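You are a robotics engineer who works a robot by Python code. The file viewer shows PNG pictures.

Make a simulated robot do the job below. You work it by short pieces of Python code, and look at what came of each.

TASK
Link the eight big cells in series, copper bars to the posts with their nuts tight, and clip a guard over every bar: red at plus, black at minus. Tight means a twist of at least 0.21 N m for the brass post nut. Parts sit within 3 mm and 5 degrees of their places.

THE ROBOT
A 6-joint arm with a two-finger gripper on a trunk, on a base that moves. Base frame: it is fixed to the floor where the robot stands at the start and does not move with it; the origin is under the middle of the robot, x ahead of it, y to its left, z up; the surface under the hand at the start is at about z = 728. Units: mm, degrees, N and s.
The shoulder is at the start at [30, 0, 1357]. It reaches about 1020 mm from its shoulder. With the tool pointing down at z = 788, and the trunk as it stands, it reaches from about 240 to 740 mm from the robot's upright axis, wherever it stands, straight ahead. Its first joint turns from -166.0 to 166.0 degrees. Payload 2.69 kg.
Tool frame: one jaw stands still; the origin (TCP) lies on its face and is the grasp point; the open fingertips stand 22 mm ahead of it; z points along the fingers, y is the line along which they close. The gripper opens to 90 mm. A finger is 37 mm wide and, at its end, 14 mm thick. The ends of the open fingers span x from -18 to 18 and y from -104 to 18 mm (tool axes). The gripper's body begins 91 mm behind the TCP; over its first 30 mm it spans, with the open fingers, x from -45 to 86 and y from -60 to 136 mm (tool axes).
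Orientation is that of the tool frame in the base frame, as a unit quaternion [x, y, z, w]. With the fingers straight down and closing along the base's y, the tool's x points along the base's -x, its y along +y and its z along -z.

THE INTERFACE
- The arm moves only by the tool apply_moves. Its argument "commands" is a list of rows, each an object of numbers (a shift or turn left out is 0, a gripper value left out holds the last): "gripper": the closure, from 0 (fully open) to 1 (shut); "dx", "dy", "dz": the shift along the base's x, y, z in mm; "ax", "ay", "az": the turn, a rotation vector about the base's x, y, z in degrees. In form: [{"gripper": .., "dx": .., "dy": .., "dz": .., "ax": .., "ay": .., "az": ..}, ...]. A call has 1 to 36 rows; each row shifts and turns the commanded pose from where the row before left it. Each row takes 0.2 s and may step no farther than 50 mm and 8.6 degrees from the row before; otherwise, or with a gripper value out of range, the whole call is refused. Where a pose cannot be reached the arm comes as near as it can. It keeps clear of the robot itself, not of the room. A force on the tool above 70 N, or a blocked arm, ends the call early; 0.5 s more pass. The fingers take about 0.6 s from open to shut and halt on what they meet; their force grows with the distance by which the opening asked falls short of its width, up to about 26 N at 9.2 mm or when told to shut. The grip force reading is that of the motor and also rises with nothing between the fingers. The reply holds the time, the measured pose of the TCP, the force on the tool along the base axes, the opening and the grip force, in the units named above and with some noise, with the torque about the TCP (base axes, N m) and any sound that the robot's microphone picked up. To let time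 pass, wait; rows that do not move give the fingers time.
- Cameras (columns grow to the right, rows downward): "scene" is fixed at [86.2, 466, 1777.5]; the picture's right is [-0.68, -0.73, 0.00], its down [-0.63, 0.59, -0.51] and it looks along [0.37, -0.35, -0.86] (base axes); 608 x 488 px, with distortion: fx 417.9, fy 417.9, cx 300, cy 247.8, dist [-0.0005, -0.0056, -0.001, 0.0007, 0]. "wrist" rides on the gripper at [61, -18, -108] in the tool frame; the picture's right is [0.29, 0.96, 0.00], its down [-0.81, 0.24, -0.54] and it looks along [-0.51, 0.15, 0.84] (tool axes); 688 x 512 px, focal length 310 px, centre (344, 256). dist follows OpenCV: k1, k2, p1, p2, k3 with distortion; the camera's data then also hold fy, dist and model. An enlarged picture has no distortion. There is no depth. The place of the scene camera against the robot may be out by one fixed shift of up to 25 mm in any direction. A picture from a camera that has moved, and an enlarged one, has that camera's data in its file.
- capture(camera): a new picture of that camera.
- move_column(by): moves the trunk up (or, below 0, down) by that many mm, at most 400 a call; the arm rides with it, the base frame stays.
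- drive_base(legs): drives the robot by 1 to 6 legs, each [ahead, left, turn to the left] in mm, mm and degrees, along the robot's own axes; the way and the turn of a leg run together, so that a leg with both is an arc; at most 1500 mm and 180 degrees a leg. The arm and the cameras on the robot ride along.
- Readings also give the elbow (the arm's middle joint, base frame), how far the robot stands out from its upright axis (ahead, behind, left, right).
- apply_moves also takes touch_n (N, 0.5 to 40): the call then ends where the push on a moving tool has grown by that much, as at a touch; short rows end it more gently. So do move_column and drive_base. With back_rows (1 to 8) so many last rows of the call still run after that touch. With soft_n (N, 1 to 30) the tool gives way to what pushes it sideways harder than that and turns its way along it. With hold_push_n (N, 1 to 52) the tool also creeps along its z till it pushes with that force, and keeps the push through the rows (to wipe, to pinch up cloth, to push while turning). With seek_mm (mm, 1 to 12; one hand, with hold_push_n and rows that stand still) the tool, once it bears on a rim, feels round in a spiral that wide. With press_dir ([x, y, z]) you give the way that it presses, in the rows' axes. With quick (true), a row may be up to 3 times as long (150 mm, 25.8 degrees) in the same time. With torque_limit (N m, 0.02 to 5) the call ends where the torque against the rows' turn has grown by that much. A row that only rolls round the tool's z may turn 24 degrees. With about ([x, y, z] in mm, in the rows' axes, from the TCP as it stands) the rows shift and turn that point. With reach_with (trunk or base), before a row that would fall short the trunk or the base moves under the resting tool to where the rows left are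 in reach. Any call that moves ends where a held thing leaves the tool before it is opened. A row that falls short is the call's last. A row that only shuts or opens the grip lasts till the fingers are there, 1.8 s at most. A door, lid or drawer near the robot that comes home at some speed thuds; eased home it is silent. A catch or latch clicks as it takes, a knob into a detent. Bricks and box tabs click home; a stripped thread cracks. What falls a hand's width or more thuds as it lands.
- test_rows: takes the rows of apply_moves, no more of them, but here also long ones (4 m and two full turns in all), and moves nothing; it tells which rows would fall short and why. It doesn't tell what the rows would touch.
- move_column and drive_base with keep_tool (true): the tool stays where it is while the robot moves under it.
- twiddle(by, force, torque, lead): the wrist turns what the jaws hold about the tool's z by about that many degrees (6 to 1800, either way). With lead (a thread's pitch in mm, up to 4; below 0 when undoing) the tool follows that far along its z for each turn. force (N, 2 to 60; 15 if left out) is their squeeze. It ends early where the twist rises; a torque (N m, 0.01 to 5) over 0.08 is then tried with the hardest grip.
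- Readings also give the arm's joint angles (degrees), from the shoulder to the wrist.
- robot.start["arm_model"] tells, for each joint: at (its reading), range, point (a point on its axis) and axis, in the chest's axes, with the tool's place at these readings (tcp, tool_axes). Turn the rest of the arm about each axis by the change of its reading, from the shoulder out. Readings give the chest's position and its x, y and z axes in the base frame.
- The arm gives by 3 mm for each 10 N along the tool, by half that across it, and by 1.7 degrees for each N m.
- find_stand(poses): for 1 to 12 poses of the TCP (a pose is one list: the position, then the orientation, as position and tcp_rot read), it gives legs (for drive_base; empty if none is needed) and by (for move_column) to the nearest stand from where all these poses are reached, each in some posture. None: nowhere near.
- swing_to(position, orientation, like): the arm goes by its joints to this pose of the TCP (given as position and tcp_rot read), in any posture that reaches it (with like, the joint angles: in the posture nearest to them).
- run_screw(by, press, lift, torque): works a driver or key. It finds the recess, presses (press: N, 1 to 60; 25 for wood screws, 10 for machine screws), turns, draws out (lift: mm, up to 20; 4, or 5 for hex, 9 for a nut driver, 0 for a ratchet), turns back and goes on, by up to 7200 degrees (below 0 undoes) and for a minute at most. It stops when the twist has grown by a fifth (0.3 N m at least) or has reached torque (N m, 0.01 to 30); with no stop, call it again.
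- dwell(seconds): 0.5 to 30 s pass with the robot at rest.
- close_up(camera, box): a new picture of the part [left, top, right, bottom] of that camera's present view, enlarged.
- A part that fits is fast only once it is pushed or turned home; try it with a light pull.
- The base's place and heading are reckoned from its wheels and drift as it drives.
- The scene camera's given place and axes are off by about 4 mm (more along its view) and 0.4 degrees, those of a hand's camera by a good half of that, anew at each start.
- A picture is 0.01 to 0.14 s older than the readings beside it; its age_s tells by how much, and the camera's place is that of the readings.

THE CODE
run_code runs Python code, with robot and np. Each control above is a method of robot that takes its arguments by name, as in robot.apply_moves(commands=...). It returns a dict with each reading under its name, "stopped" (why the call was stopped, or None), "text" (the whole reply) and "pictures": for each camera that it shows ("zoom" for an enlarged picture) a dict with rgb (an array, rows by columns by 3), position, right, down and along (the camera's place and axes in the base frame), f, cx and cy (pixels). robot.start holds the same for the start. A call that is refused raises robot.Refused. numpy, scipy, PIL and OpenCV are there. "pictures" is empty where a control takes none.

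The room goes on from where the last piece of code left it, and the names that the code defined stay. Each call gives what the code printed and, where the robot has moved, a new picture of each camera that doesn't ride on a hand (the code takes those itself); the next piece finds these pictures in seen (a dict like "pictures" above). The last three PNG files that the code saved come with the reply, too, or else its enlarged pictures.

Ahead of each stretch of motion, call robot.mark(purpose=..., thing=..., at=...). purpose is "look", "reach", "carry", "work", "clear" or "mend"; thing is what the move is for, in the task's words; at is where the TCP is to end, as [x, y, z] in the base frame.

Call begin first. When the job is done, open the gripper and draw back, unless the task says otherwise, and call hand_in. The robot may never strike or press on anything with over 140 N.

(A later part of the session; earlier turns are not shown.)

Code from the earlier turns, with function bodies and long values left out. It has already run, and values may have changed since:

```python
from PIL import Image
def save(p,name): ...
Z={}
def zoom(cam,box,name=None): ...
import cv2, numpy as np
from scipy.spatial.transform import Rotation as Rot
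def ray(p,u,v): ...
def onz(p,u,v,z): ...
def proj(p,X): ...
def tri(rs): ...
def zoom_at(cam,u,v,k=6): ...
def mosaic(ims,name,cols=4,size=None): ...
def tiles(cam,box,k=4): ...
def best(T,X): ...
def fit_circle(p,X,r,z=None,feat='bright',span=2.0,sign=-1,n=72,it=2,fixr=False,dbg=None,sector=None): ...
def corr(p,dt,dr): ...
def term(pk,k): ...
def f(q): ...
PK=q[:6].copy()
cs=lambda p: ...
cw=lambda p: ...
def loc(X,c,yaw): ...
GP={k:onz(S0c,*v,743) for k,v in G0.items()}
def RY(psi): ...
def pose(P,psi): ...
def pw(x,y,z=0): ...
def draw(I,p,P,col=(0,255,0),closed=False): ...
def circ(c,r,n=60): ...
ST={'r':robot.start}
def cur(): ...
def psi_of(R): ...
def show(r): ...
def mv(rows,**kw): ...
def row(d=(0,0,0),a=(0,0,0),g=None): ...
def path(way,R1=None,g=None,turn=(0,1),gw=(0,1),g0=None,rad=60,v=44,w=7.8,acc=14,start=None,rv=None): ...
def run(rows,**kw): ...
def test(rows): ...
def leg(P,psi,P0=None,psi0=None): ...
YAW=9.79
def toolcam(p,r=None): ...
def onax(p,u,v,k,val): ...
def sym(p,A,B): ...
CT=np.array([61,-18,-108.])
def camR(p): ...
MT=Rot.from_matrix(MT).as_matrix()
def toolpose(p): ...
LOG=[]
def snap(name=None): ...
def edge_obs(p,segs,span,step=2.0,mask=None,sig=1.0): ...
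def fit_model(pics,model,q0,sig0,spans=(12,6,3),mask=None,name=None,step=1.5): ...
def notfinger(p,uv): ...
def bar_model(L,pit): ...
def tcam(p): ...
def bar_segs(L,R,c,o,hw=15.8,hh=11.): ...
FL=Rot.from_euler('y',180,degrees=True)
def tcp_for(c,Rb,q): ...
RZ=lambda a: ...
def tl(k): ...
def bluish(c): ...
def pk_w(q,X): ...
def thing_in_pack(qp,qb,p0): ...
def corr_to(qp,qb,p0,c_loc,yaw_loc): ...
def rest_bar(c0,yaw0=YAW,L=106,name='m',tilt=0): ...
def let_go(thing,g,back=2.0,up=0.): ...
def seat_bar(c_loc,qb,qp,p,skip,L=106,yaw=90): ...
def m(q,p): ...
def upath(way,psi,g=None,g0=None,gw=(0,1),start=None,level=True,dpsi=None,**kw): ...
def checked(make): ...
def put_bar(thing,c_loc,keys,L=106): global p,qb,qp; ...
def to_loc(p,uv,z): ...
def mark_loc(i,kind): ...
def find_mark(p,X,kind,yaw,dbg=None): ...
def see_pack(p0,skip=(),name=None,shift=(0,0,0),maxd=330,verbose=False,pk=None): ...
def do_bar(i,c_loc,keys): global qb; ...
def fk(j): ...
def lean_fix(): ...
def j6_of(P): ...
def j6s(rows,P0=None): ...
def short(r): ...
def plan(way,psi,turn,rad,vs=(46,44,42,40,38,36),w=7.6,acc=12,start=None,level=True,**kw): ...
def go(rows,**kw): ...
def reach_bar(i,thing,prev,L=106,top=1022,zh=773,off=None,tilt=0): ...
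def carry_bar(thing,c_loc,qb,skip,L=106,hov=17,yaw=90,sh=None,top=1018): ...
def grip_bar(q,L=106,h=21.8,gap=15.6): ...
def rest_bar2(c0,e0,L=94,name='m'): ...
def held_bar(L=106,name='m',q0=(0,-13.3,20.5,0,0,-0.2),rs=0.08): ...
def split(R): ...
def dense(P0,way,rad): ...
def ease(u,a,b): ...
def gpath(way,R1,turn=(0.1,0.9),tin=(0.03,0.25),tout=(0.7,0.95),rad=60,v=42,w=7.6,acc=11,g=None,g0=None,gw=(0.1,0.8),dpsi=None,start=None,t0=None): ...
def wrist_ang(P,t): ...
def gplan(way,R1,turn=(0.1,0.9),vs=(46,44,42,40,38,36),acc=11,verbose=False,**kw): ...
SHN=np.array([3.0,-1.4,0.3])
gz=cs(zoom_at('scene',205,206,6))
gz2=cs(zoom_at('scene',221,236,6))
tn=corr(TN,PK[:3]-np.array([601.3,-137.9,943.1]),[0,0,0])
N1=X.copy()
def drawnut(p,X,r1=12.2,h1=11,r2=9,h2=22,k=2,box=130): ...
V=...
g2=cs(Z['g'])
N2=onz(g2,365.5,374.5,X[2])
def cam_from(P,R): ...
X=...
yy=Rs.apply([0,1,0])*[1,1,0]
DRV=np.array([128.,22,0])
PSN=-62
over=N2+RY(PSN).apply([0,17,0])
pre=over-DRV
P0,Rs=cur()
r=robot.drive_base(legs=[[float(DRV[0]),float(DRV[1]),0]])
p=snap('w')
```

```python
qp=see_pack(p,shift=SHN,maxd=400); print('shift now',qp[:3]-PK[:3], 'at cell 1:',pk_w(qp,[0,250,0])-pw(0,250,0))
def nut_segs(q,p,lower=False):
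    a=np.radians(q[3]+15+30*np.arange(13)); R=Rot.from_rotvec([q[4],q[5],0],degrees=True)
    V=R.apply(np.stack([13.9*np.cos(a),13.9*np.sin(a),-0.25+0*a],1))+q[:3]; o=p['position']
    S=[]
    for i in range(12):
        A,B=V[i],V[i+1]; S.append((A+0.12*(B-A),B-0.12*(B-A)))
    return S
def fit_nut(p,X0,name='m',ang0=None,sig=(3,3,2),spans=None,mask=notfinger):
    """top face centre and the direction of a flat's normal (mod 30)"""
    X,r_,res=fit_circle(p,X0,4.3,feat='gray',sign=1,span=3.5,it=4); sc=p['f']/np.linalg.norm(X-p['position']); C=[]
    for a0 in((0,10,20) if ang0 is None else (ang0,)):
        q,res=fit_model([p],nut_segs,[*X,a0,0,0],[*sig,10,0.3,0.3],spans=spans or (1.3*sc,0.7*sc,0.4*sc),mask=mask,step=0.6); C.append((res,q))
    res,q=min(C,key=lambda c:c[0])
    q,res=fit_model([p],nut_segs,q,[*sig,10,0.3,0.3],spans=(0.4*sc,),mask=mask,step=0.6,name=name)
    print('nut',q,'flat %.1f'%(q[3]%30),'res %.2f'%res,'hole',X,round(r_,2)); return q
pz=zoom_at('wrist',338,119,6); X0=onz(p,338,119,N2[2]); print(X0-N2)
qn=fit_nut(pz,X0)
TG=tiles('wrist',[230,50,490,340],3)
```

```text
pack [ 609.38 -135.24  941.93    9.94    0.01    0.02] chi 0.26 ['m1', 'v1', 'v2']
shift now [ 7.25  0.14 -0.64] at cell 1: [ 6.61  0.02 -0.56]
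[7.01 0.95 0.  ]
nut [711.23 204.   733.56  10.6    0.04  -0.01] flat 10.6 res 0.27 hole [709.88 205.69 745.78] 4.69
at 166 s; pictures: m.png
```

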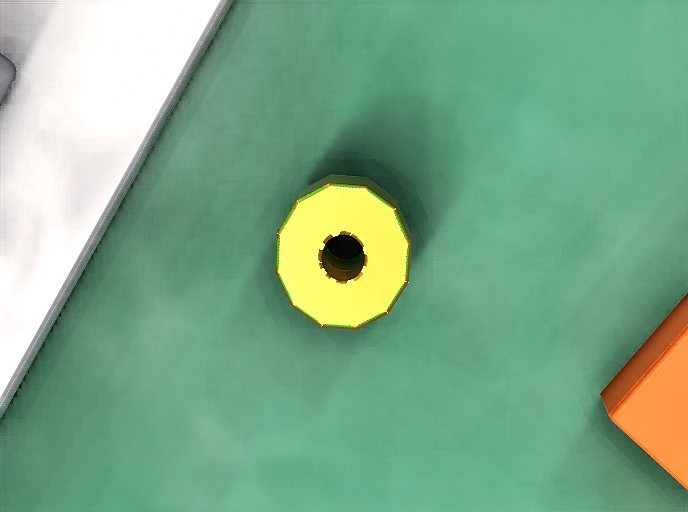

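```python
DELTA=np.array([-1.23,-2.55,0]); BSH=np.array([4.9,-2.3,-0.3])
def SHf(psi): return BSH-RY(psi).apply(DELTA)
def nut_segs(q,p):
    a=np.radians(q[3]+15+30*np.arange(13)); R=Rot.from_rotvec([q[4],q[5],0],degrees=True)
    V=R.apply(np.stack([q[6]*np.cos(a),q[6]*np.sin(a),0*a],1))+q[:3]
    return [(V[i]+0.12*(V[i+1]-V[i]),V[i+1]-0.12*(V[i+1]-V[i])) for i in range(12)]
def fit_nut(p,X0,name='m',ang0=None,sig=(3,3,0.05),rs=0.5,r0=13.7,mask=notfinger):
    X,r_,res=fit_circle(p,X0,4.4,feat='gray',sign=1,span=3.5,it=4); sc=p['f']/np.linalg.norm(X-p['position']); C=[]
    for a0 in((0,10,20) if ang0 is None else (ang0,)):
        q,res=fit_model([p],nut_segs,[*X,a0,0,0,r0],[*sig,10,0.2,0.2,rs],spans=(1.3*sc,0.7*sc,0.4*sc),mask=mask,step=0.6); C.append((res,q))
    res,q=min(C,key=lambda c:c[0])
    q,res=fit_model([p],nut_segs,q,[*sig,10,0.2,0.2,rs],spans=(0.4*sc,),mask=mask,step=0.6,name=name)
    print('nut',q,'flat %.1f'%(q[3]%30),'res %.2f'%res,'hole',X,round(r_,2)); return q
PSN=-49.4; Nw=N2+SHf(PSN); tgt=Nw+RY(PSN).apply([0,15.5,0]); tgt[2]=Nw[2]+24.3+9
robot.mark(purpose='reach',thing='brass nut for plus',at=[float(tgt[0]),float(tgt[1]),float(Nw[2]+7)])
r=robot.move_column(by=-150); ST['r']=r; show(r); print(r['chest position'],r['trunk travel left (down, up)'])
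assert not r['stopped']
go(gplan([tgt+[0,0,50],tgt],RY(PSN),turn=(0,0.7),tin=(0,0.4),rad=30,acc=10,vs=(40,))); p=snap('w')
u,v=proj(p,Nw); pz=zoom_at('wrist',u,v,3.5); qn=fit_nut(pz,Nw,ang0=10.6)
print(Nw,ST['cam'][1].inv().apply(qn[:3]-ST['cam'][0]))
```

```text
t 168.5 P [717.4 212.8 889.8] psi -62.52 zax [0.001, -0.01, -1.0] F [0.5, -0.2, -0.2] T [0.02, 0.01, -0.02] w 38.4 gf 0.0 stop None {}
[133.0, 22.7, 1206.0] [-275.0, 265.0]
rows 6 j6 margin 9.0
t 170.0 P [720.  214.9 775. ] psi -49.29 zax [-0.004, -0.0, -1.0] F [0.6, -1.4, -0.2] T [-0.03, 0.0, 0.02] w 38.4 gf 0.0 stop None {}
cam-derived [720.92 215.19 775.74] psi -49.35 zax [-0.0053, 0.0023, -1.0] reading-cam [-0.92 -0.29 -0.74]
nut [708.2  206.84 745.48  10.1   -0.21   0.06  13.3 ] flat 10.1 res 0.17 hole [708.01 207.04 745.48] 4.68
[709.23 205.36 745.48] [  1.79 -15.02  30.31]
at 170 s; pictures: scene, w.png, m.png
```

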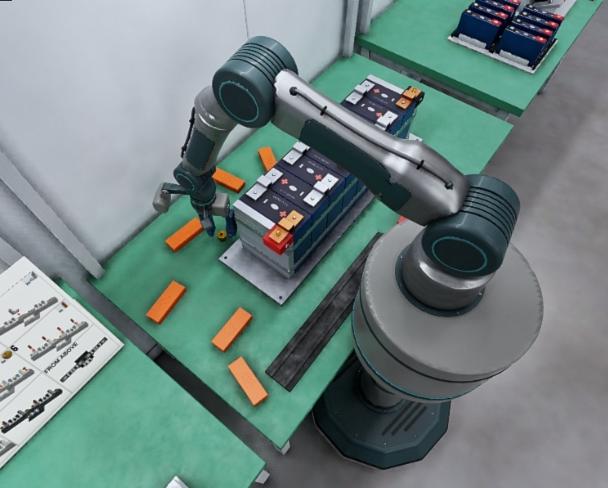

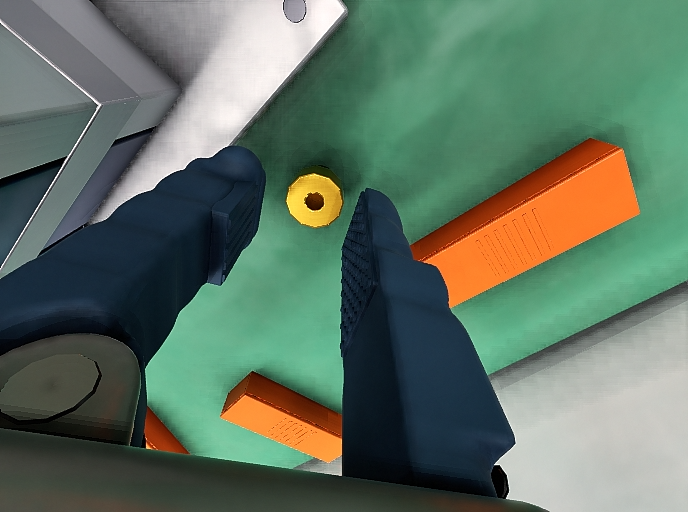

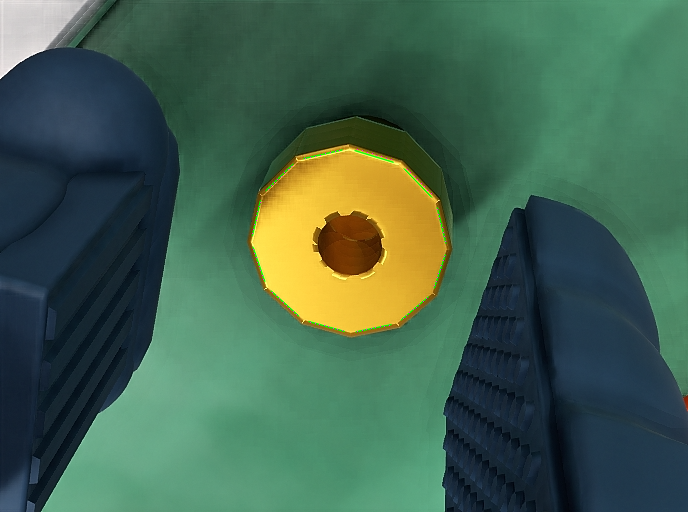

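```python
def grip_nut(qn,depth=17.0):
    Pt,Rt=ST['cam']; psi=psi_of(Rt); da=(qn[3]-psi+15)%30-15; R=RY(psi+da); y=R.apply([0,1,0])
    tgt=qn[:3]-R.apply([0,-13.6,24.3-depth]); d=tgt-Pt; a=np.array([0,0,da]); print(d,da)
    go([row(d*[0.7,0.7,0.3],a*0.7),row(d*[0.3,0.3,0.42],a*0.3),row(d*[0,0,0.28]),row(-2.2*y,g=0.63),row(g=0.72),row(g=1.0),row(g=1.0)]); return snap('w')
def held_nut(name='m',z0=7.3,ang=0.):
    # the tool's frame turned over, so that the nut's top faces up
    p=zoom('wrist',[235,130,425,290]); q=tcam(p); F=FL.as_matrix()
    for k in('position','right','down','along'): q[k]=F@q[k]
    n=fit_nut(q,np.array([0,-11,-z0]),ang0=ang,sig=(3,3,3),rs=0.02,r0=13.3,name=name)
    c=F@n[:3]; print('nut top in tool',c,'turned %.1f'%n[3]); return c,n[3]
p=grip_nut(qn); cn,an=held_nut()
```

```text
[ -2.32   0.41 -22.96] -0.5442043344868353
t 172.0 P [716.7 215.2 753.8] psi -49.80 zax [-0.003, 0.003, -1.0] F [-0.2, -0.5, 0.6] T [0.03, 0.01, -0.01] w 26.2 gf 25.3 stop None {}
cam-derived [716.56 214.14 754.34] psi -50.02 zax [-0.003, 0.0057, -1.0] reading-cam [ 0.14  1.06 -0.54]
nut [ -1.09 -10.84  -5.67   0.67   0.18  -0.19  13.3 ] flat 0.7 res 0.32 hole [ -0.33 -10.53  -7.3 ] 4.67
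nut top in tool [  1.09 -10.84   5.67] turned 0.7
at 172 s; pictures: scene, w.png, m.png
```

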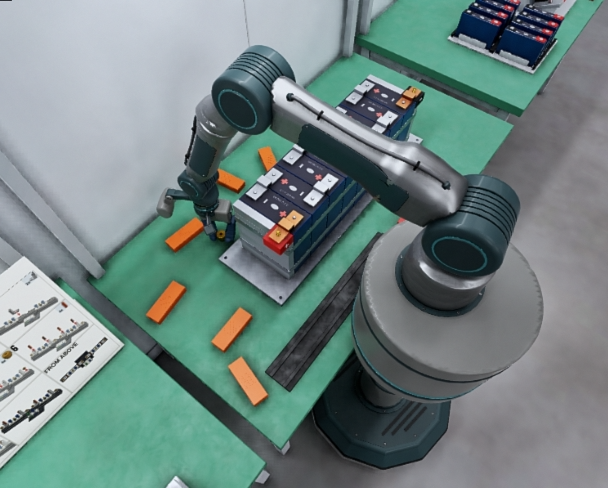

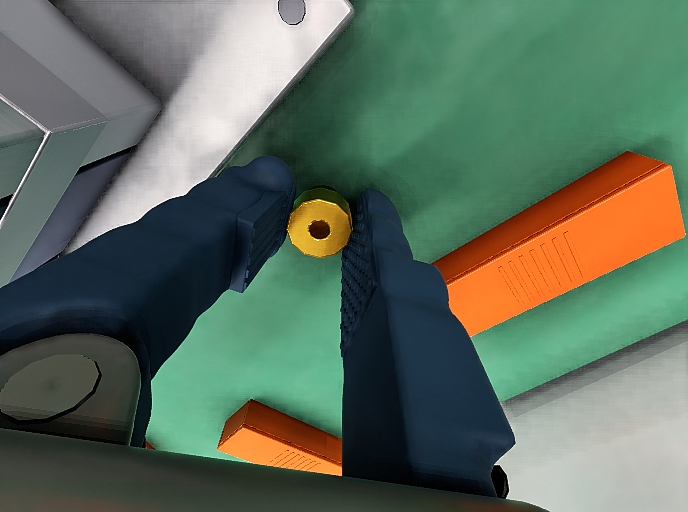

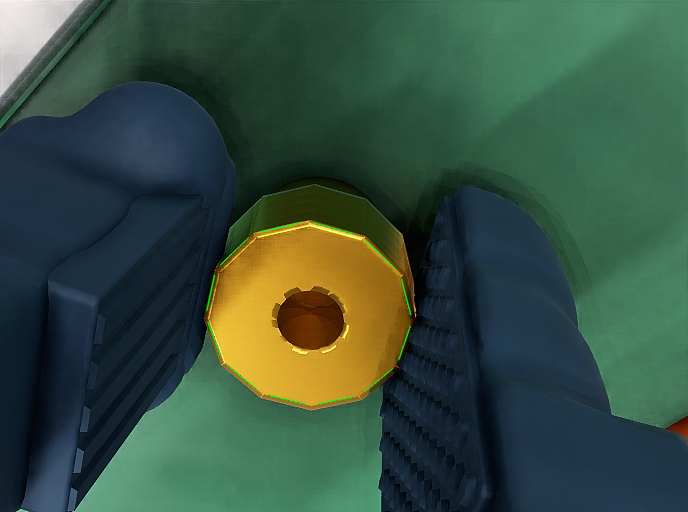

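```python
cn=np.array([0.0,-10.65,8.0]); POST=np.array([-61.5,312,0.]); PS0=99.8
R=RY(PS0); P=pw(*POST)+[0,0,15+7+26]+SHf(PS0)-R.apply(cn); P0,Rs=cur(); print(P)
robot.mark(purpose='carry',thing='brass nut for plus',at=[float(P[0]),float(P[1]),float(P[2]-10)])
rows=gplan([[P0[0],P0[1],1022],[P[0],P[1],1022],P],R,turn=(0.28,0.95),rad=(70,20),dpsi=PS0-psi_of(Rs),w=8.3,verbose=True)
go(rows); p=snap('w'); print(ST['r']['joint angles'])
qp=see_pack(p,shift=SHf(PS0),name='z'); Pt,Rt=ST['cam']
def in_pack(X,qp): return Rot.from_euler('ZYX',qp[3:6],degrees=True).inv().apply(X-qp[:3])
print('nut bottom',in_pack(Pt+Rt.apply(cn+[0,0,26]),qp),'top',in_pack(Pt+Rt.apply(cn),qp))
held_nut(); sz=cs(zoom('scene',[245,185,320,245],'z'))
```

```text
[480.57 155.86 998.27]
rows 25 j6 margin 9.0
[[24.9 25.4 26.7 29.  32.1 34.9 37.  38.8 40.4 41.4 41.8 41.5 40.7 39.5 38.1 36.6 35.2 33.8 32.4 31.  29.5 27.9 26.4 24.9 21.8 20.1]
 [ 0.2  0.2  0.2  0.1  0.   0.   0.   0.   0.   0.   0.   0.   0.   0.   0.   0.   0.   0.   0.   0.   0.   0.   0.   0.   0.   0. ]]
t 177.4 P [480.9 154.3 997.6] psi 99.66 zax [-0.003, -0.0, -1.0] F [0.6, 0.0, -0.6] T [0.02, 0.01, 0.01] w 26.2 gf 24.5 stop None {}
cam-derived [480.14 154.01 998.04] psi 99.59 zax [-0.0042, -0.0013, -1.0] reading-cam [ 0.76  0.29 -0.44]
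[-22.3, 20.2, 0.0, 139.2, 0.3, 20.6, -77.7]
pack [ 602.47 -138.11  942.24    9.87    0.     -0.  ] chi 0.16 ['x1']
nut bottom [-59.94 308.69  21.77] top [-59.83 308.7   47.77]
nut [  0.13 -10.6   -7.44   0.34  -0.06  -0.27  13.3 ] flat 0.3 res 0.22 hole [ -0.23 -10.47  -7.3 ] 4.7
nut top in tool [ -0.13 -10.6    7.44] turned 0.3
at 177 s; pictures: scene, w.png, m.png, z.png
```

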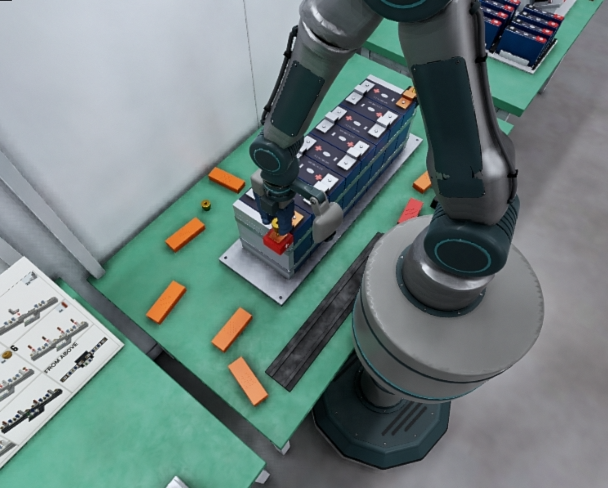

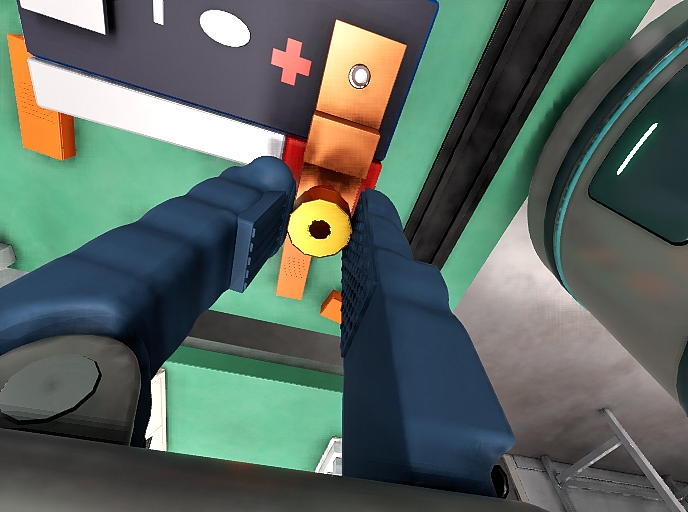

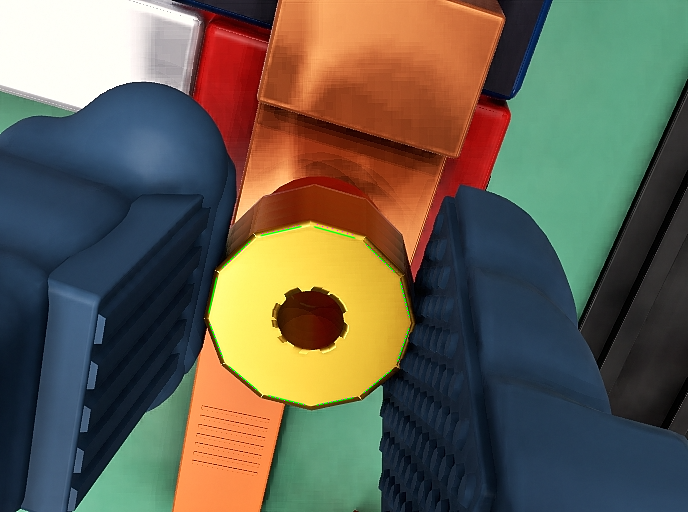

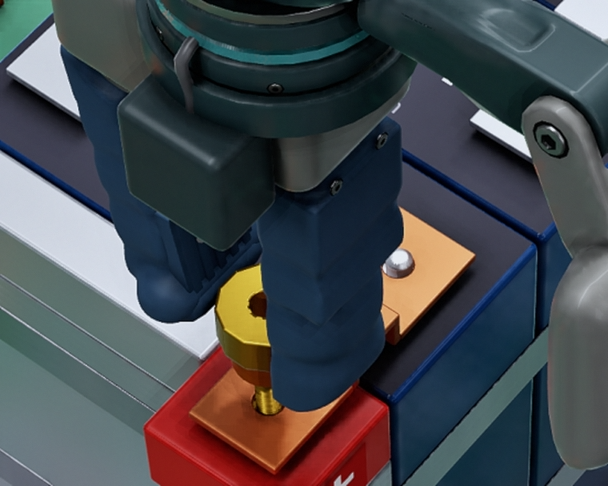

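```python
dbg=[]
X=pk_w(qp,mark_loc(1,'v')); pv=zoom_at('wrist',*proj(p,X),4); print(find_mark(pv,X,'v',PK[3],dbg),X)
X=pk_w(qp,tl('1n')+[0,0,7]); pz=zoom_at('wrist',*proj(p,X),6); I=pz['rgb'].copy()
draw(I,pz,circ(X,2.4),(0,255,0)); draw(I,pz,circ(X-[0,0,2],4),(255,0,0))
pw2=zoom('wrist',[220,10,450,200]); J=pw2['rgb'].copy()
draw(J,pw2,[pk_w(qp,v) for v in([-87,216,-4],[-87,288,-4],[87,288,-4])],(0,255,0))
K=sz['rgb'].copy(); nt=in_pack(Pt+Rt.apply(cn),qp)
draw(K,sz,circ(pw(*nt),4.3),(255,0,0)); draw(K,sz,circ(pw(*nt),13.8),(255,0,0)); draw(K,sz,circ(pw(*POST)+[0,0,3],4),(0,0,255)); draw(K,sz,circ(pw(*POST)+[0,0,12],4),(0,0,255)); draw(K,sz,circ(pw(*tl('1n'))+[0,0,7],2.4),(0,0,255))
mosaic([I,J,cv2.resize(K[200:,130:486],None,fx=1.8,fy=1.8),pv['rgb']],'m',2)
```

```text
(array([559.2 , 110.12, 938.93]), np.float64(195.345)) [559.27 110.16 938.93]
at 177 s; pictures: m.png
```

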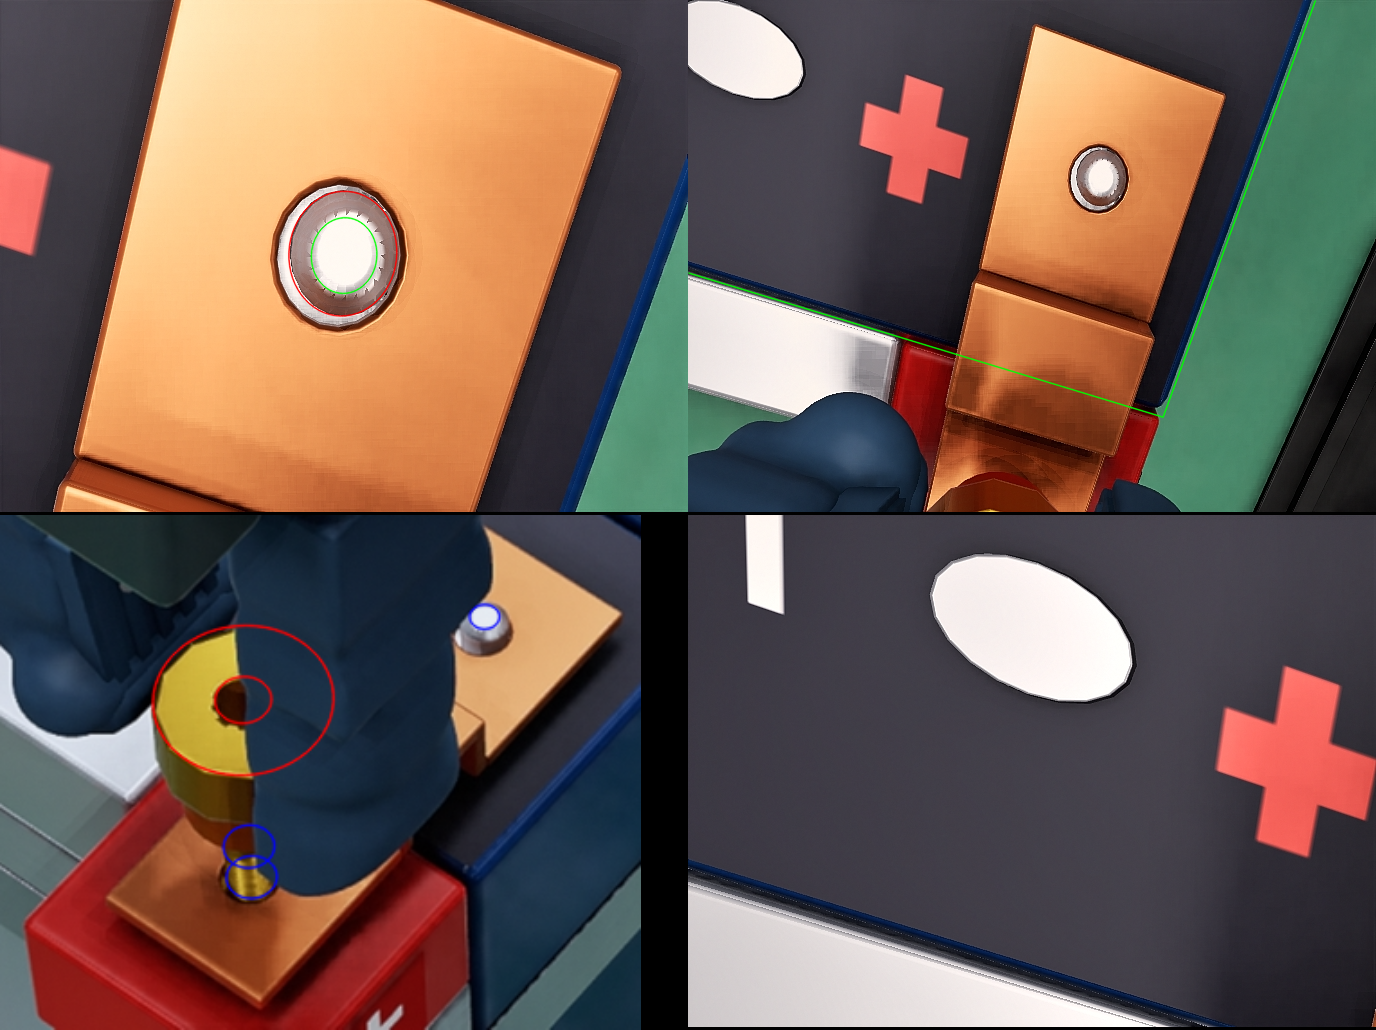

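```python
cn=np.array([-0.15,-10.6,7.6])
def nut_now(shift,tag=''):
    global qp,p
    p=snap('w'); qp=see_pack(p,shift=shift); Pt,Rt=ST['cam']; b=in_pack(Pt+Rt.apply(cn+[0,0,26]),qp)
    ax=Rot.from_euler('ZYX',qp[3:6],degrees=True).inv().apply(Rt.apply([0,0,1])); print(tag,'nut bottom',b,'axis',ax.round(4).tolist()); return b
b=in_pack(Pt+Rt.apply(cn+[0,0,26]),qp); d=RZ(YAW).apply(POST+[0,0,17.3]-b)
go([row(d*[0.75,0.75,0.5]),row(d*[0.25,0.25,0.5])]); b=nut_now(qp[:3]-PK[:3])
d=RZ(YAW).apply(POST-b); print(d); assert np.hypot(*d[:2])<1.6
mv([row([d[0],d[1],-0.8])]+[row((0,0,-s)) for s in(1.2,1.2,1.2,1.2,1.2,1.2,1.2,1.2)],touch_n=3.5); b=nut_now(qp[:3]-PK[:3]); print(ST['r']['text'])
zoom('scene',[255,205,305,245],'z')
```

```text
t 178.5 P [479.1 156.6 994. ] psi 99.66 zax [-0.002, 0.001, -1.0] F [-0.9, 0.6, -0.7] T [-0.02, 0.04, -0.01] w 26.2 gf 24.8 stop None {}
cam-derived [477.33 157.54 994.11] psi 99.59 zax [-0.0042, -0.0001, -1.0] reading-cam [ 1.77 -0.94 -0.11]
pack [ 601.53 -137.23  942.22    9.82    0.     -0.  ] chi 0.08 ['x1']
 nut bottom [-61.65 311.76  18.25] axis [-0.0042, 0.0006, -1.0]
[  0.11   0.26 -18.25]
t 181.1 P [479.3 158.4 984.6] psi 99.65 zax [-0.008, -0.001, -1.0] F [-1.0, -0.9, -0.1] T [0.0, 0.14, 0.05] w 24.9 gf 23.2 stop stopped in row 9: the force on the tool changed by as much as was asked; the commanded pose now lies on the row's line, as far along as the tool got {}
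cam-derived [476.71 157.71 984.81] psi 99.62 zax [-0.0079, -0.0002, -1.0] reading-cam [ 2.59  0.69 -0.21]
pack [ 600.72 -138.01  942.2     9.84   -0.     -0.  ] chi 0.07 ['x1']
 nut bottom [-61.32 312.71   8.94] axis [-0.0078, 0.0012, -1.0]
t: 181.1
position: [479.3, 158.4, 984.6]
tcp_rot: [0.764, -0.645, -0.003, 0.003]
wrist_force: [-1.0, -0.9, -0.1]
wrist_torque: [0.0, 0.14, 0.05]
grip_width: 24.9
gripper_force: 23.2
joint angles: [-22.9, 22.4, 0.0, 139.2, 0.7, 18.5, -77.5]
elbow: [333.9, 95.5, 1565.6]
joints allow a turn about the tool's z of: [250.0, -90.0]
trunk travel left (down, up): [-276.0, 264.0]
robot x, y, heading: [128.6, 20.5, -0.1]
stands out: [414.0, 270.0, 270.0, 270.0]
chest position: [130.5, 22.8, 1207.7]
chest axes: [[1.0, -0.0008, -0.0021], [0.0008, 1.0, -0.0007], [0.0021, 0.0007, 1.0]]
stopped in row 9: the force on the tool changed by as much as was asked; the commanded pose now lies on the row's line, as far along as the tool got
at 181 s; pictures: scene, w.png, z.png
```

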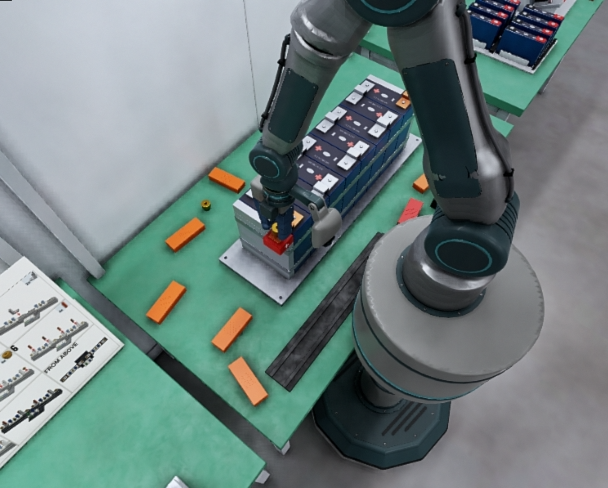

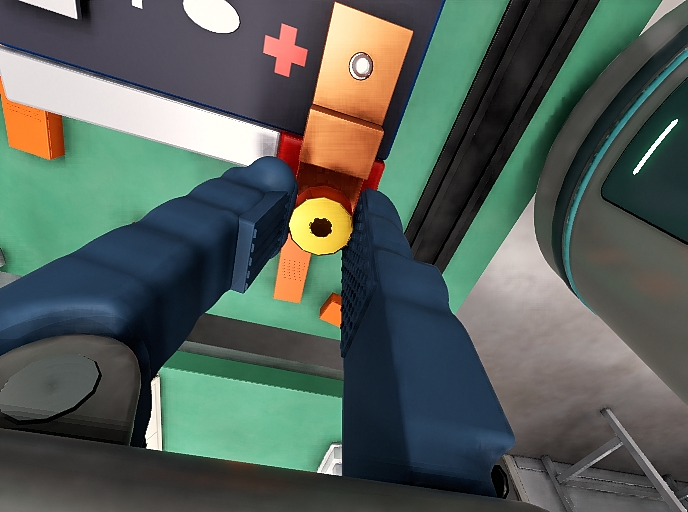

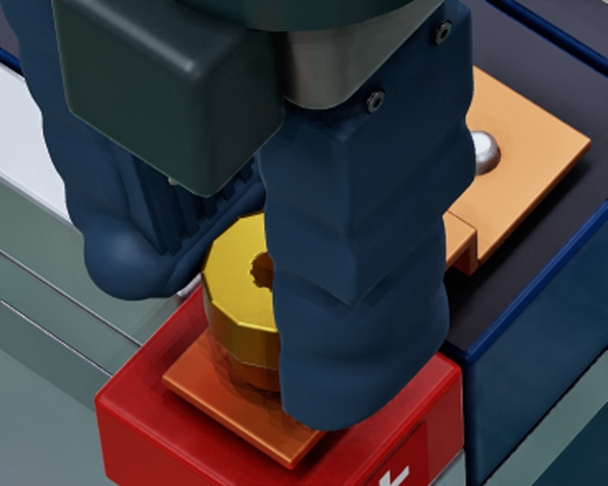

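```python
c2,a2=held_nut(); Pt,Rt=ST['cam']; print('nut top in pack',in_pack(Pt+Rt.apply(c2),qp))
sz=cs(zoom('scene',[255,205,305,245])); K=sz['rgb'].copy()
for h,col in((35,(255,0,0)),(22,(0,0,255))): draw(K,sz,circ(pw(*POST)+[0,0,h],14),col)
draw(K,sz,circ(pw(*POST)+[0,0,9],10),(0,255,0)); draw(K,sz,circ(pw(*POST)+[0,0,35],4.4),(255,0,0))
Image.fromarray(cv2.resize(K[150:,100:436],None,fx=2.5,fy=2.5,interpolation=cv2.INTER_CUBIC)).save('z.png')
```

```text
nut [ -0.85 -10.26  -7.76  -5.05   0.08  -0.13  13.3 ] flat 24.9 res 0.19 hole [ -1.34 -10.1   -7.3 ] 4.66
nut top in tool [  0.85 -10.26   7.76] turned -5.1
nut top in pack [-61.46 311.68  34.78]
at 181 s; pictures: m.png, z.png
```

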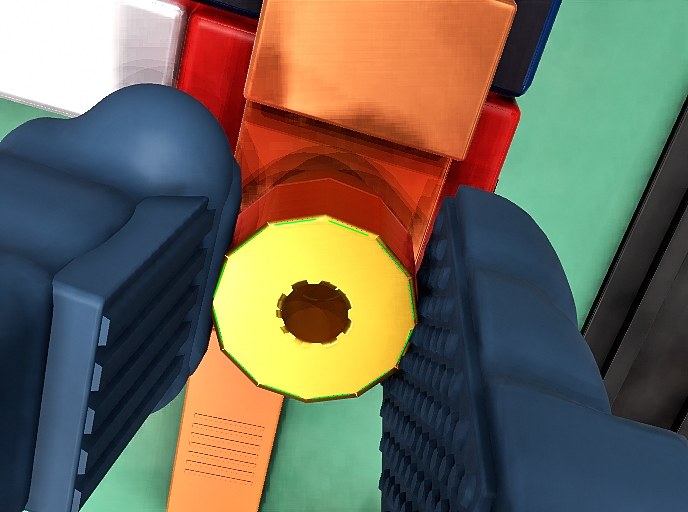

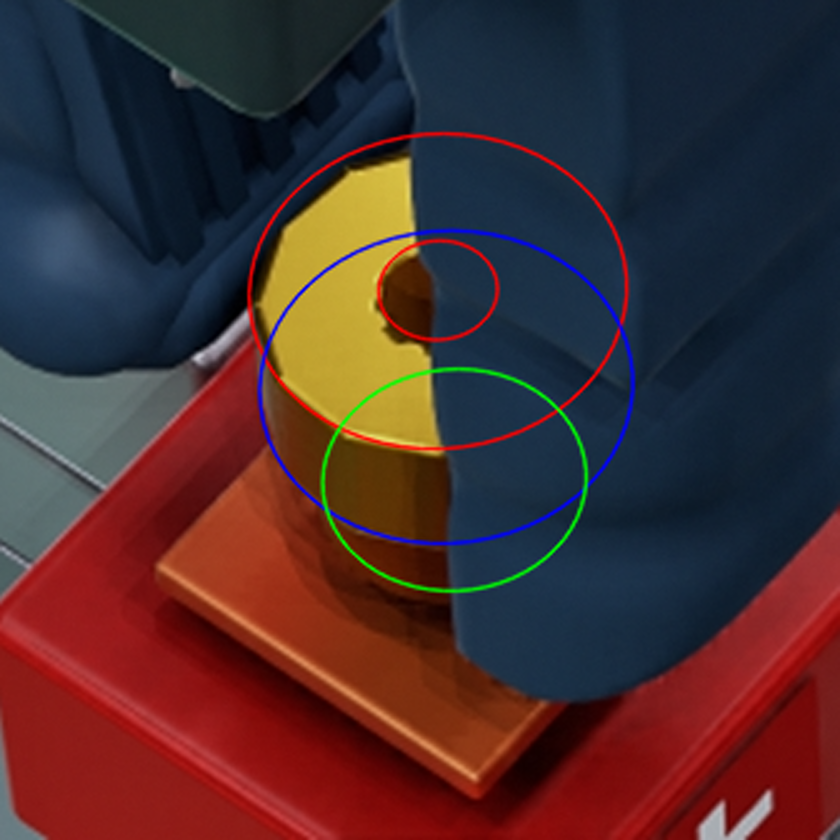

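```python
P0,Rs=cur(); robot.mark(purpose='work',thing='brass nut for plus',at=[float(P0[0]),float(P0[1]),float(P0[2]-5)])
r=robot.twiddle(by=540,force=20,lead=1.25,torque=0.25); ST['r']=r; print(r['text']); p=snap('w')
sz=cs(zoom('scene',[255,205,305,245],'z'))
```

```text
t: 221.1
position: [504.2, 156.0, 984.9]
tcp_rot: [0.91, 0.415, 0.01, 0.008]
wrist_force: [-1.1, -0.7, 1.1]
wrist_torque: [-0.02, -0.02, 0.05]
grip_width: 26.7
gripper_force: 25.6
joint angles: [-21.7, 23.9, 0.0, 136.4, -2.7, 18.4, 155.1]
elbow: [344.5, 96.5, 1562.7]
trunk travel left (down, up): [-276.0, 264.0]
robot x, y, heading: [128.6, 20.5, -0.1]
stands out: [498.0, 270.0, 270.0, 270.0]
chest position: [130.5, 22.7, 1207.7]
chest axes: [[1.0, -0.0008, -0.002], [0.0008, 1.0, -0.0007], [0.002, 0.0007, 1.0]]
fingers rolled: 248.0
strokes: 7
stopped: the arm has no room for the strokes
cam-derived [503.28 154.76 984.22] psi -131.03 zax [0.0283, -0.0056, -0.9996] reading-cam [0.92 1.24 0.68]
at 221 s; pictures: scene, w.png, z.png
```

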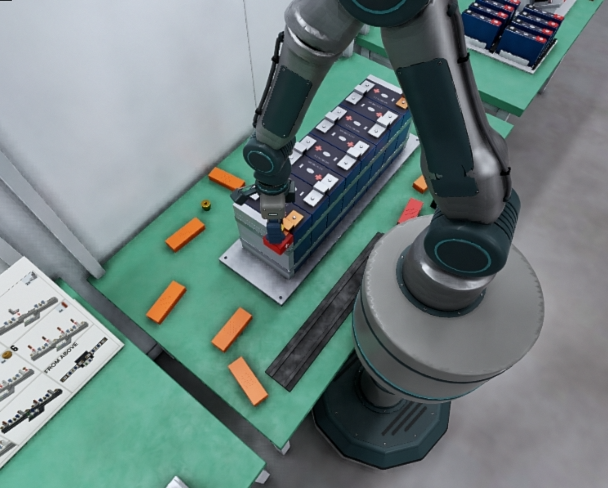

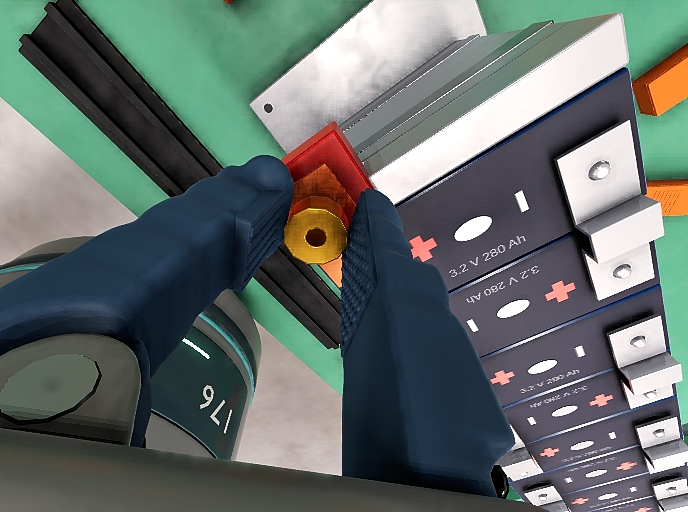

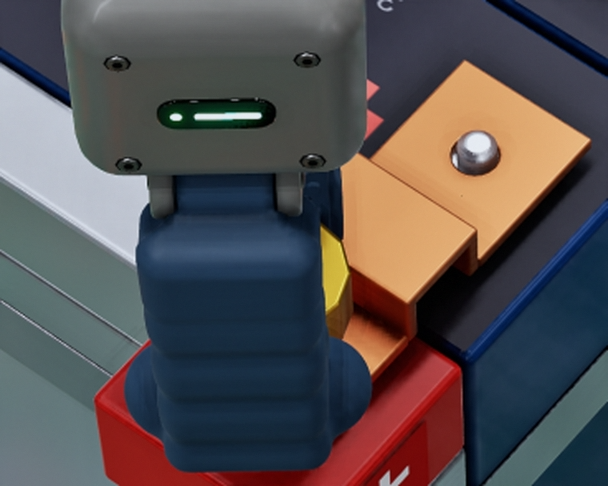

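```python
Pt,Rt=ST['cam']; qp=see_pack(p,shift=SHf(-131)+[-2.5,1,0]); 
def nut_on_post(post,qp,p,z0,name='m'):
    """fit the head with its axis held on the post: its height and the angle of its flats"""
    pz=zoom('wrist',[235,130,425,290]); best_=None
    def m(q,p_):
        X=pk_w(qp,post+[q[2],q[3],q[0]]); return nut_segs([*X,q[1],0,0,13.3],p_)
    for a0 in(0,10,20):
        X=pk_w(qp,post+[0,0,z0]); Y,r_,res=fit_circle(pz,X,4.5,feat='gray',sign=1,span=3.5,it=4)
        o,d=ray(pz,*proj(pz,Y)); A=pk_w(qp,post); t=((A-o)[:2]@d[:2])/(d[:2]@d[:2]); Xh=in_pack(o+t*d,qp)-post
        q,res=fit_model([pz],m,[Xh[2],a0,Xh[0],Xh[1]],[3,10,0.15,0.15],spans=(10,6,3),mask=notfinger,step=0.6,name=name if a0==0 else None)
        if best_ is None or res<best_[0]: best_=(res,q,Xh)
    res,q,Xh=best_; X=pk_w(qp,post+[0,0,q[0]]); Pt,Rt=toolpose(p)
    print('nut top z %.2f (hole: %s) flats %.1f res %.2f'%(q[0],Xh,q[1]%30,res),'in tool',Rt.inv().apply(X-Pt)); return q[0],q[1]%30,X
zt,fl,Xn=nut_on_post(POST,qp,p,33)
y=Rt.apply([0,1,0]); ab=(-13.3*y).tolist()
for n in(10,12,13):
    rows=[row(a=(0,0,24))]*n
    try: print(n,robot.test_rows(commands=rows)['text'])
    except Exception as e: print(e)
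```

```text
pack [ 606.25 -138.11  943.89    9.78   -0.09   -0.04] chi 0.32 ['m1', 'v1', 'x2', 'm2', 'v2', 'x3', 'm3', 'v3']
nut top z 33.80 (hole: [-0.01  0.03 32.74]) flats 0.5 res 0.48 in tool [ -4.01 -10.98   6.53]
10 every row is in reach
12 every row is in reach
13 every row is in reach
at 221 s; pictures: scene, m.png
```

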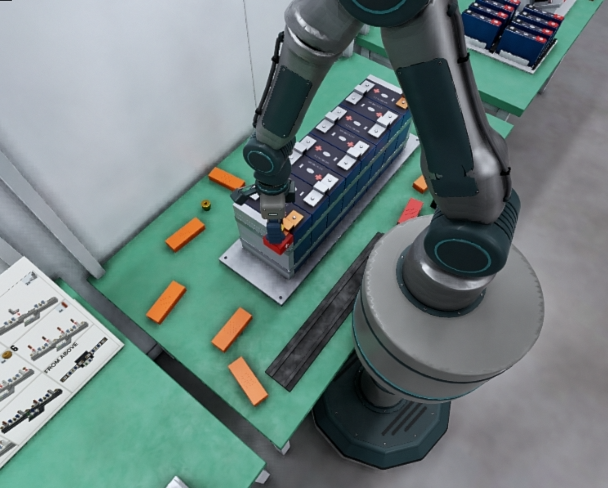

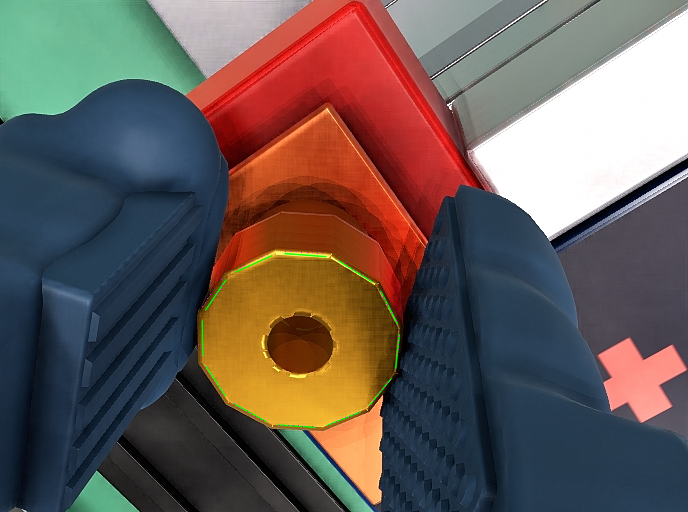

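```python
NT=np.array([1.23,-10.85,0.])     # where a gripped nut's axis lies in the camera's tool frame
def spin(total,r_ax,dz=0.,step=22.,first=None,**kw):
    """roll about the upright axis r_ax mm from the fixed jaw's face; total in degrees about base z"""
    P,R=cur(); n=int(np.ceil(abs(total)/step))+1; w=np.ones(n); w[0]=w[-1]=0.5; w/=w.sum()
    rows=[row((0,0,dz*k),(0,0,total*k)) for k in w]
    ab=R.apply([0,-r_ax,0]); ab[2]=0
    return mv(rows,about=[float(x) for x in ab],**kw)
def twist(r_ax=13.3,r=None):
    r=r or ST['r']; P,R=cur(); arm=R.apply([0,r_ax,0]); F=np.array(r.get('mean force',r['wrist_force']))
    return float(r['wrist_torque'][2]+np.cross(arm,F)[2]/1000)
robot.mark(purpose='work',thing='brass nut for plus',at=[float(Xn[0]),float(Xn[1]),float(Pt[2]-4)])
psi=psi_of(Rt); R=RY(psi); Xa=pk_w(qp,POST+[0,0,16.2+24.3]); d=Xa-R.apply(NT+[0,-4.5,0])-Pt; a=(R*Rt.inv()).as_rotvec(degrees=True); print(d,a)
go([row(g=0.6),row(d*0.6,a*0.6),row(d*0.4,a*0.4)]); p=snap()
try: spin(311.5,17.9)
except robot.Refused as e: print('refused',e)
p=snap('w'); print(ST['r']['joint angles'],short(ST['r']))
```

```text
[ 0.04 -6.85 -0.16] [0.32 1.62 0.01]
t 222.4 P [504.4 148.5 983.7] psi -130.97 zax [0.003, -0.001, -1.0] F [0.8, -0.2, 0.3] T [0.01, 0.02, 0.02] w 36.1 gf 0.1 stop None {}
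cam-derived [503.55 148.91 984.49] psi -130.93 zax [0.0066, -0.001, -1.0] reading-cam [ 0.85 -0.41 -0.79]
refused row 1 steps farther than a row can; nothing moved
cam-derived [503.55 148.91 984.49] psi -130.93 zax [0.0066, -0.001, -1.0] reading-cam [ 0.85 -0.41 -0.79]
[-20.3, 23.9, 0.0, 136.1, -0.5, 19.7, 151.6] []
at 222 s; pictures: scene, w.png
```

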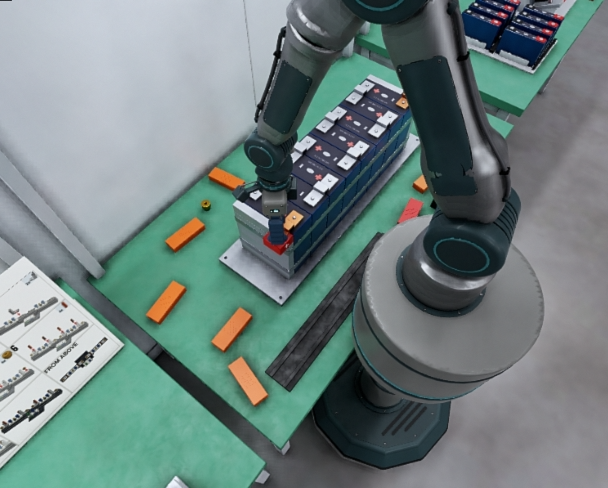

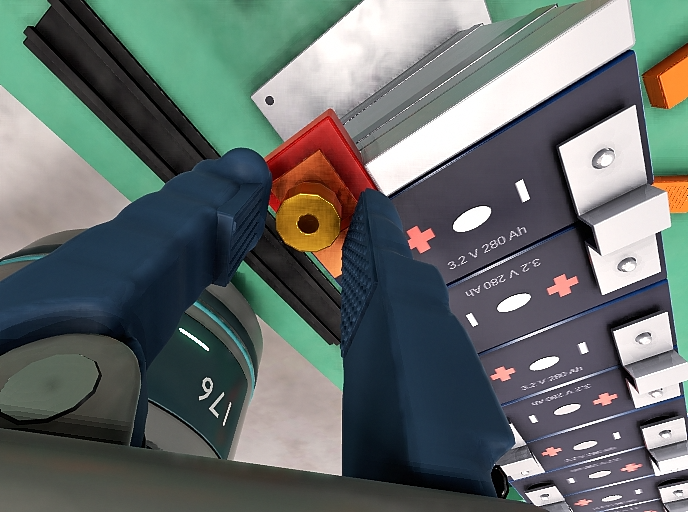

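```python
spin(311.4,17.9,step=20,quick=True)
p=snap('w'); print(ST['r']['joint angles'],short(ST['r'])); Pt,Rt=ST['cam']
qp=see_pack(p,shift=SHf(180)+[-2.5,1,0]); zt,fl,Xn=nut_on_post(POST,qp,p,33)
```

```text
t 226.3 P [492.3 142.8 982.5] psi -179.20 zax [-0.002, -0.002, -1.0] F [0.2, 0.2, -0.7] T [0.01, 0.0, -0.01] w 36.1 gf 0.1 stop None {}
cam-derived [490.37 143.77 984.26] psi -179.46 zax [-0.0019, -0.0023, -1.0] reading-cam [ 1.93 -0.97 -1.76]
[-20.0, 23.1, 0.0, 138.3, -0.1, 18.7, -160.7] []
pack [ 604.95 -137.65  943.74    9.87   -0.02   -0.04] chi 0.25 ['x1', 'v1', 'm2', 'v2']
nut top z 35.06 (hole: [ 0.01 -0.   33.26]) flats 0.8 res 0.89 in tool [  0.67 -15.46   5.64]
at 226 s; pictures: scene, w.png, m.png
```

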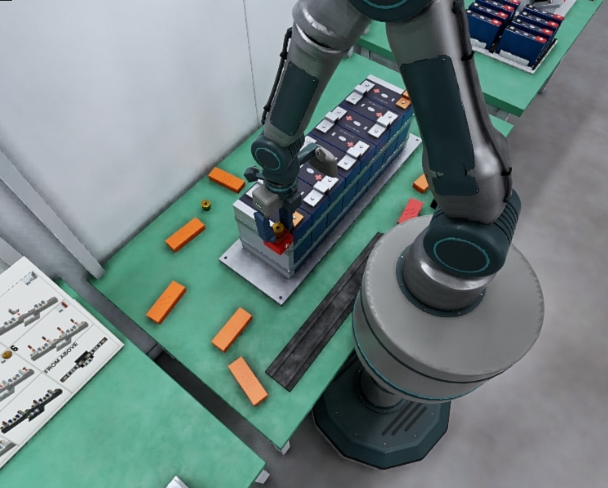

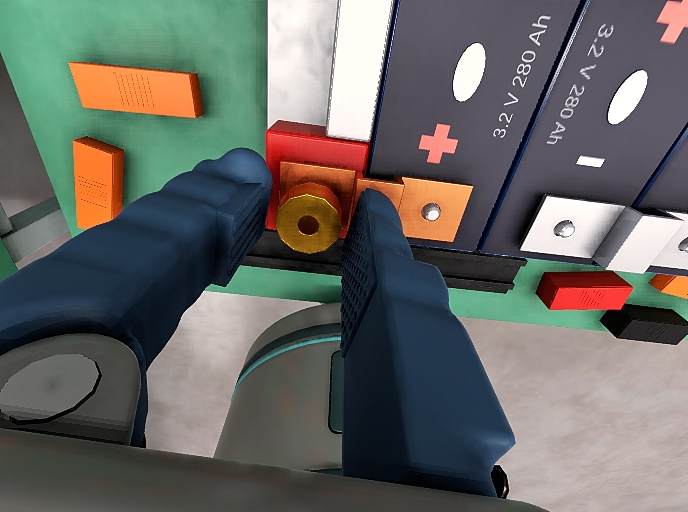

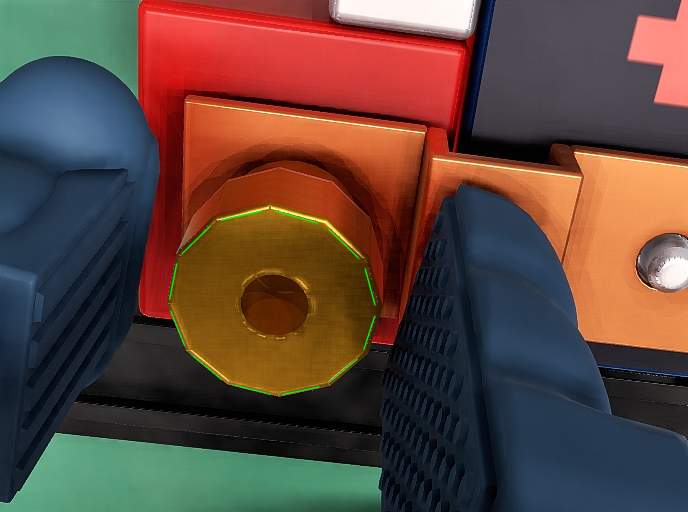

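```python
def nut_on_post(post,qp,p,z0,name='m'):
    pz=zoom('wrist',[235,130,425,290])
    X=pk_w(qp,post+[0,0,z0]); Y,r_,res=fit_circle(pz,X,4.5,feat='gray',sign=1,span=3.5,it=4)
    o,d=ray(pz,*proj(pz,Y)); A=pk_w(qp,post); t=((A-o)[:2]@d[:2])/(d[:2]@d[:2]); X=o+t*d; Xh=in_pack(X,qp)-post; C=[]
    for a0 in(0,10,20):
        q,res=fit_model([pz],nut_segs,[*X,a0,0,0,13.5],[0.3,0.3,0.05,10,0.1,0.1,0.5],spans=(10,6,3),mask=notfinger,step=0.6); C.append((res,q))
    res,q=min(C,key=lambda c:c[0]); fit_model([pz],nut_segs,q,[0.3,0.3,0.05,10,0.1,0.1,0.5],spans=(3,),mask=notfinger,step=0.6,name=name)
    Pt,Rt=toolpose(p); print('nut top',Xh,'r %.2f flats %.1f res %.2f'%(r_,q[3]%30,res),'in tool',Rt.inv().apply(X-Pt),'tip z %.1f'%(in_pack(Pt,qp)[2]-24.3)); return Xh[2],q[3]%30,X
def look_nut(post,z0):
    global p,qp
    p=snap('w'); psi=psi_of(ST['cam'][1]); qp=see_pack(p,shift=SHf(psi)+NSH); return nut_on_post(post,qp,p,z0)
NSH=np.array([-2.3,1,0.5])
def close_on(post,fl,tipz):
    """centre on the post's axis, line up with the flats and shut"""
    Pt,Rt=ST['cam']; psi=psi_of(Rt); da=(fl-psi+15)%30-15; R=RY(psi+da)
    d=pk_w(qp,post+[0,0,tipz+24.3])-R.apply(NT)-Pt; a=np.array([0,0,da]); print('close',d,round(da,1))
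    k=2 if abs(da)>8 else 1
    return go([row(d*0.7/k,a/k)]*k+[row(d*0.3,g=0.68),row(g=1.0),row(g=1.0)])
close_on(POST,fl,16.5); print('twist',twist())
spin(-300,13.3,dz=-1.04,step=18,quick=True,torque_limit=0.2); print('twist',twist(),ST['r']['joint angles'])
zt,fl,Xn=look_nut(POST,32)
```

```text
close [-0.57  4.59  0.06] 0.2
t 228.0 P [489.7 146.3 983.6] psi -179.43 zax [0.0, -0.004, -1.0] F [-1.8, 0.2, -0.5] T [-0.09, 0.0, -0.01] w 26.8 gf 25.7 stop None {}
twist -0.016177489573802363
t 232.6 P [502.4 152.9 981.3] psi -119.49 zax [0.001, -0.002, -1.0] F [-0.3, 0.3, 0.1] T [0.05, -0.1, 0.05] w 26.8 gf 25.8 stop None {}
twist 0.051509173464012965 [-21.0, 24.2, 0.0, 136.2, -0.5, 19.5, 141.0]
cam-derived [501.61 154.23 982.4 ] psi -119.59 zax [0.0017, -0.0004, -1.0] reading-cam [ 0.79 -1.33 -1.1 ]
pack [ 607.63 -135.32  942.75   10.02    0.02    0.06] chi 0.22 ['m1', 'v1', 'x2', 'v2', 'm3']
nut top [-0.05  0.06 31.71] r 4.63 flats 1.7 res 0.19 in tool [  1.72 -11.19   7.58] tip z 15.0
at 233 s; pictures: scene, w.png, m.png
```

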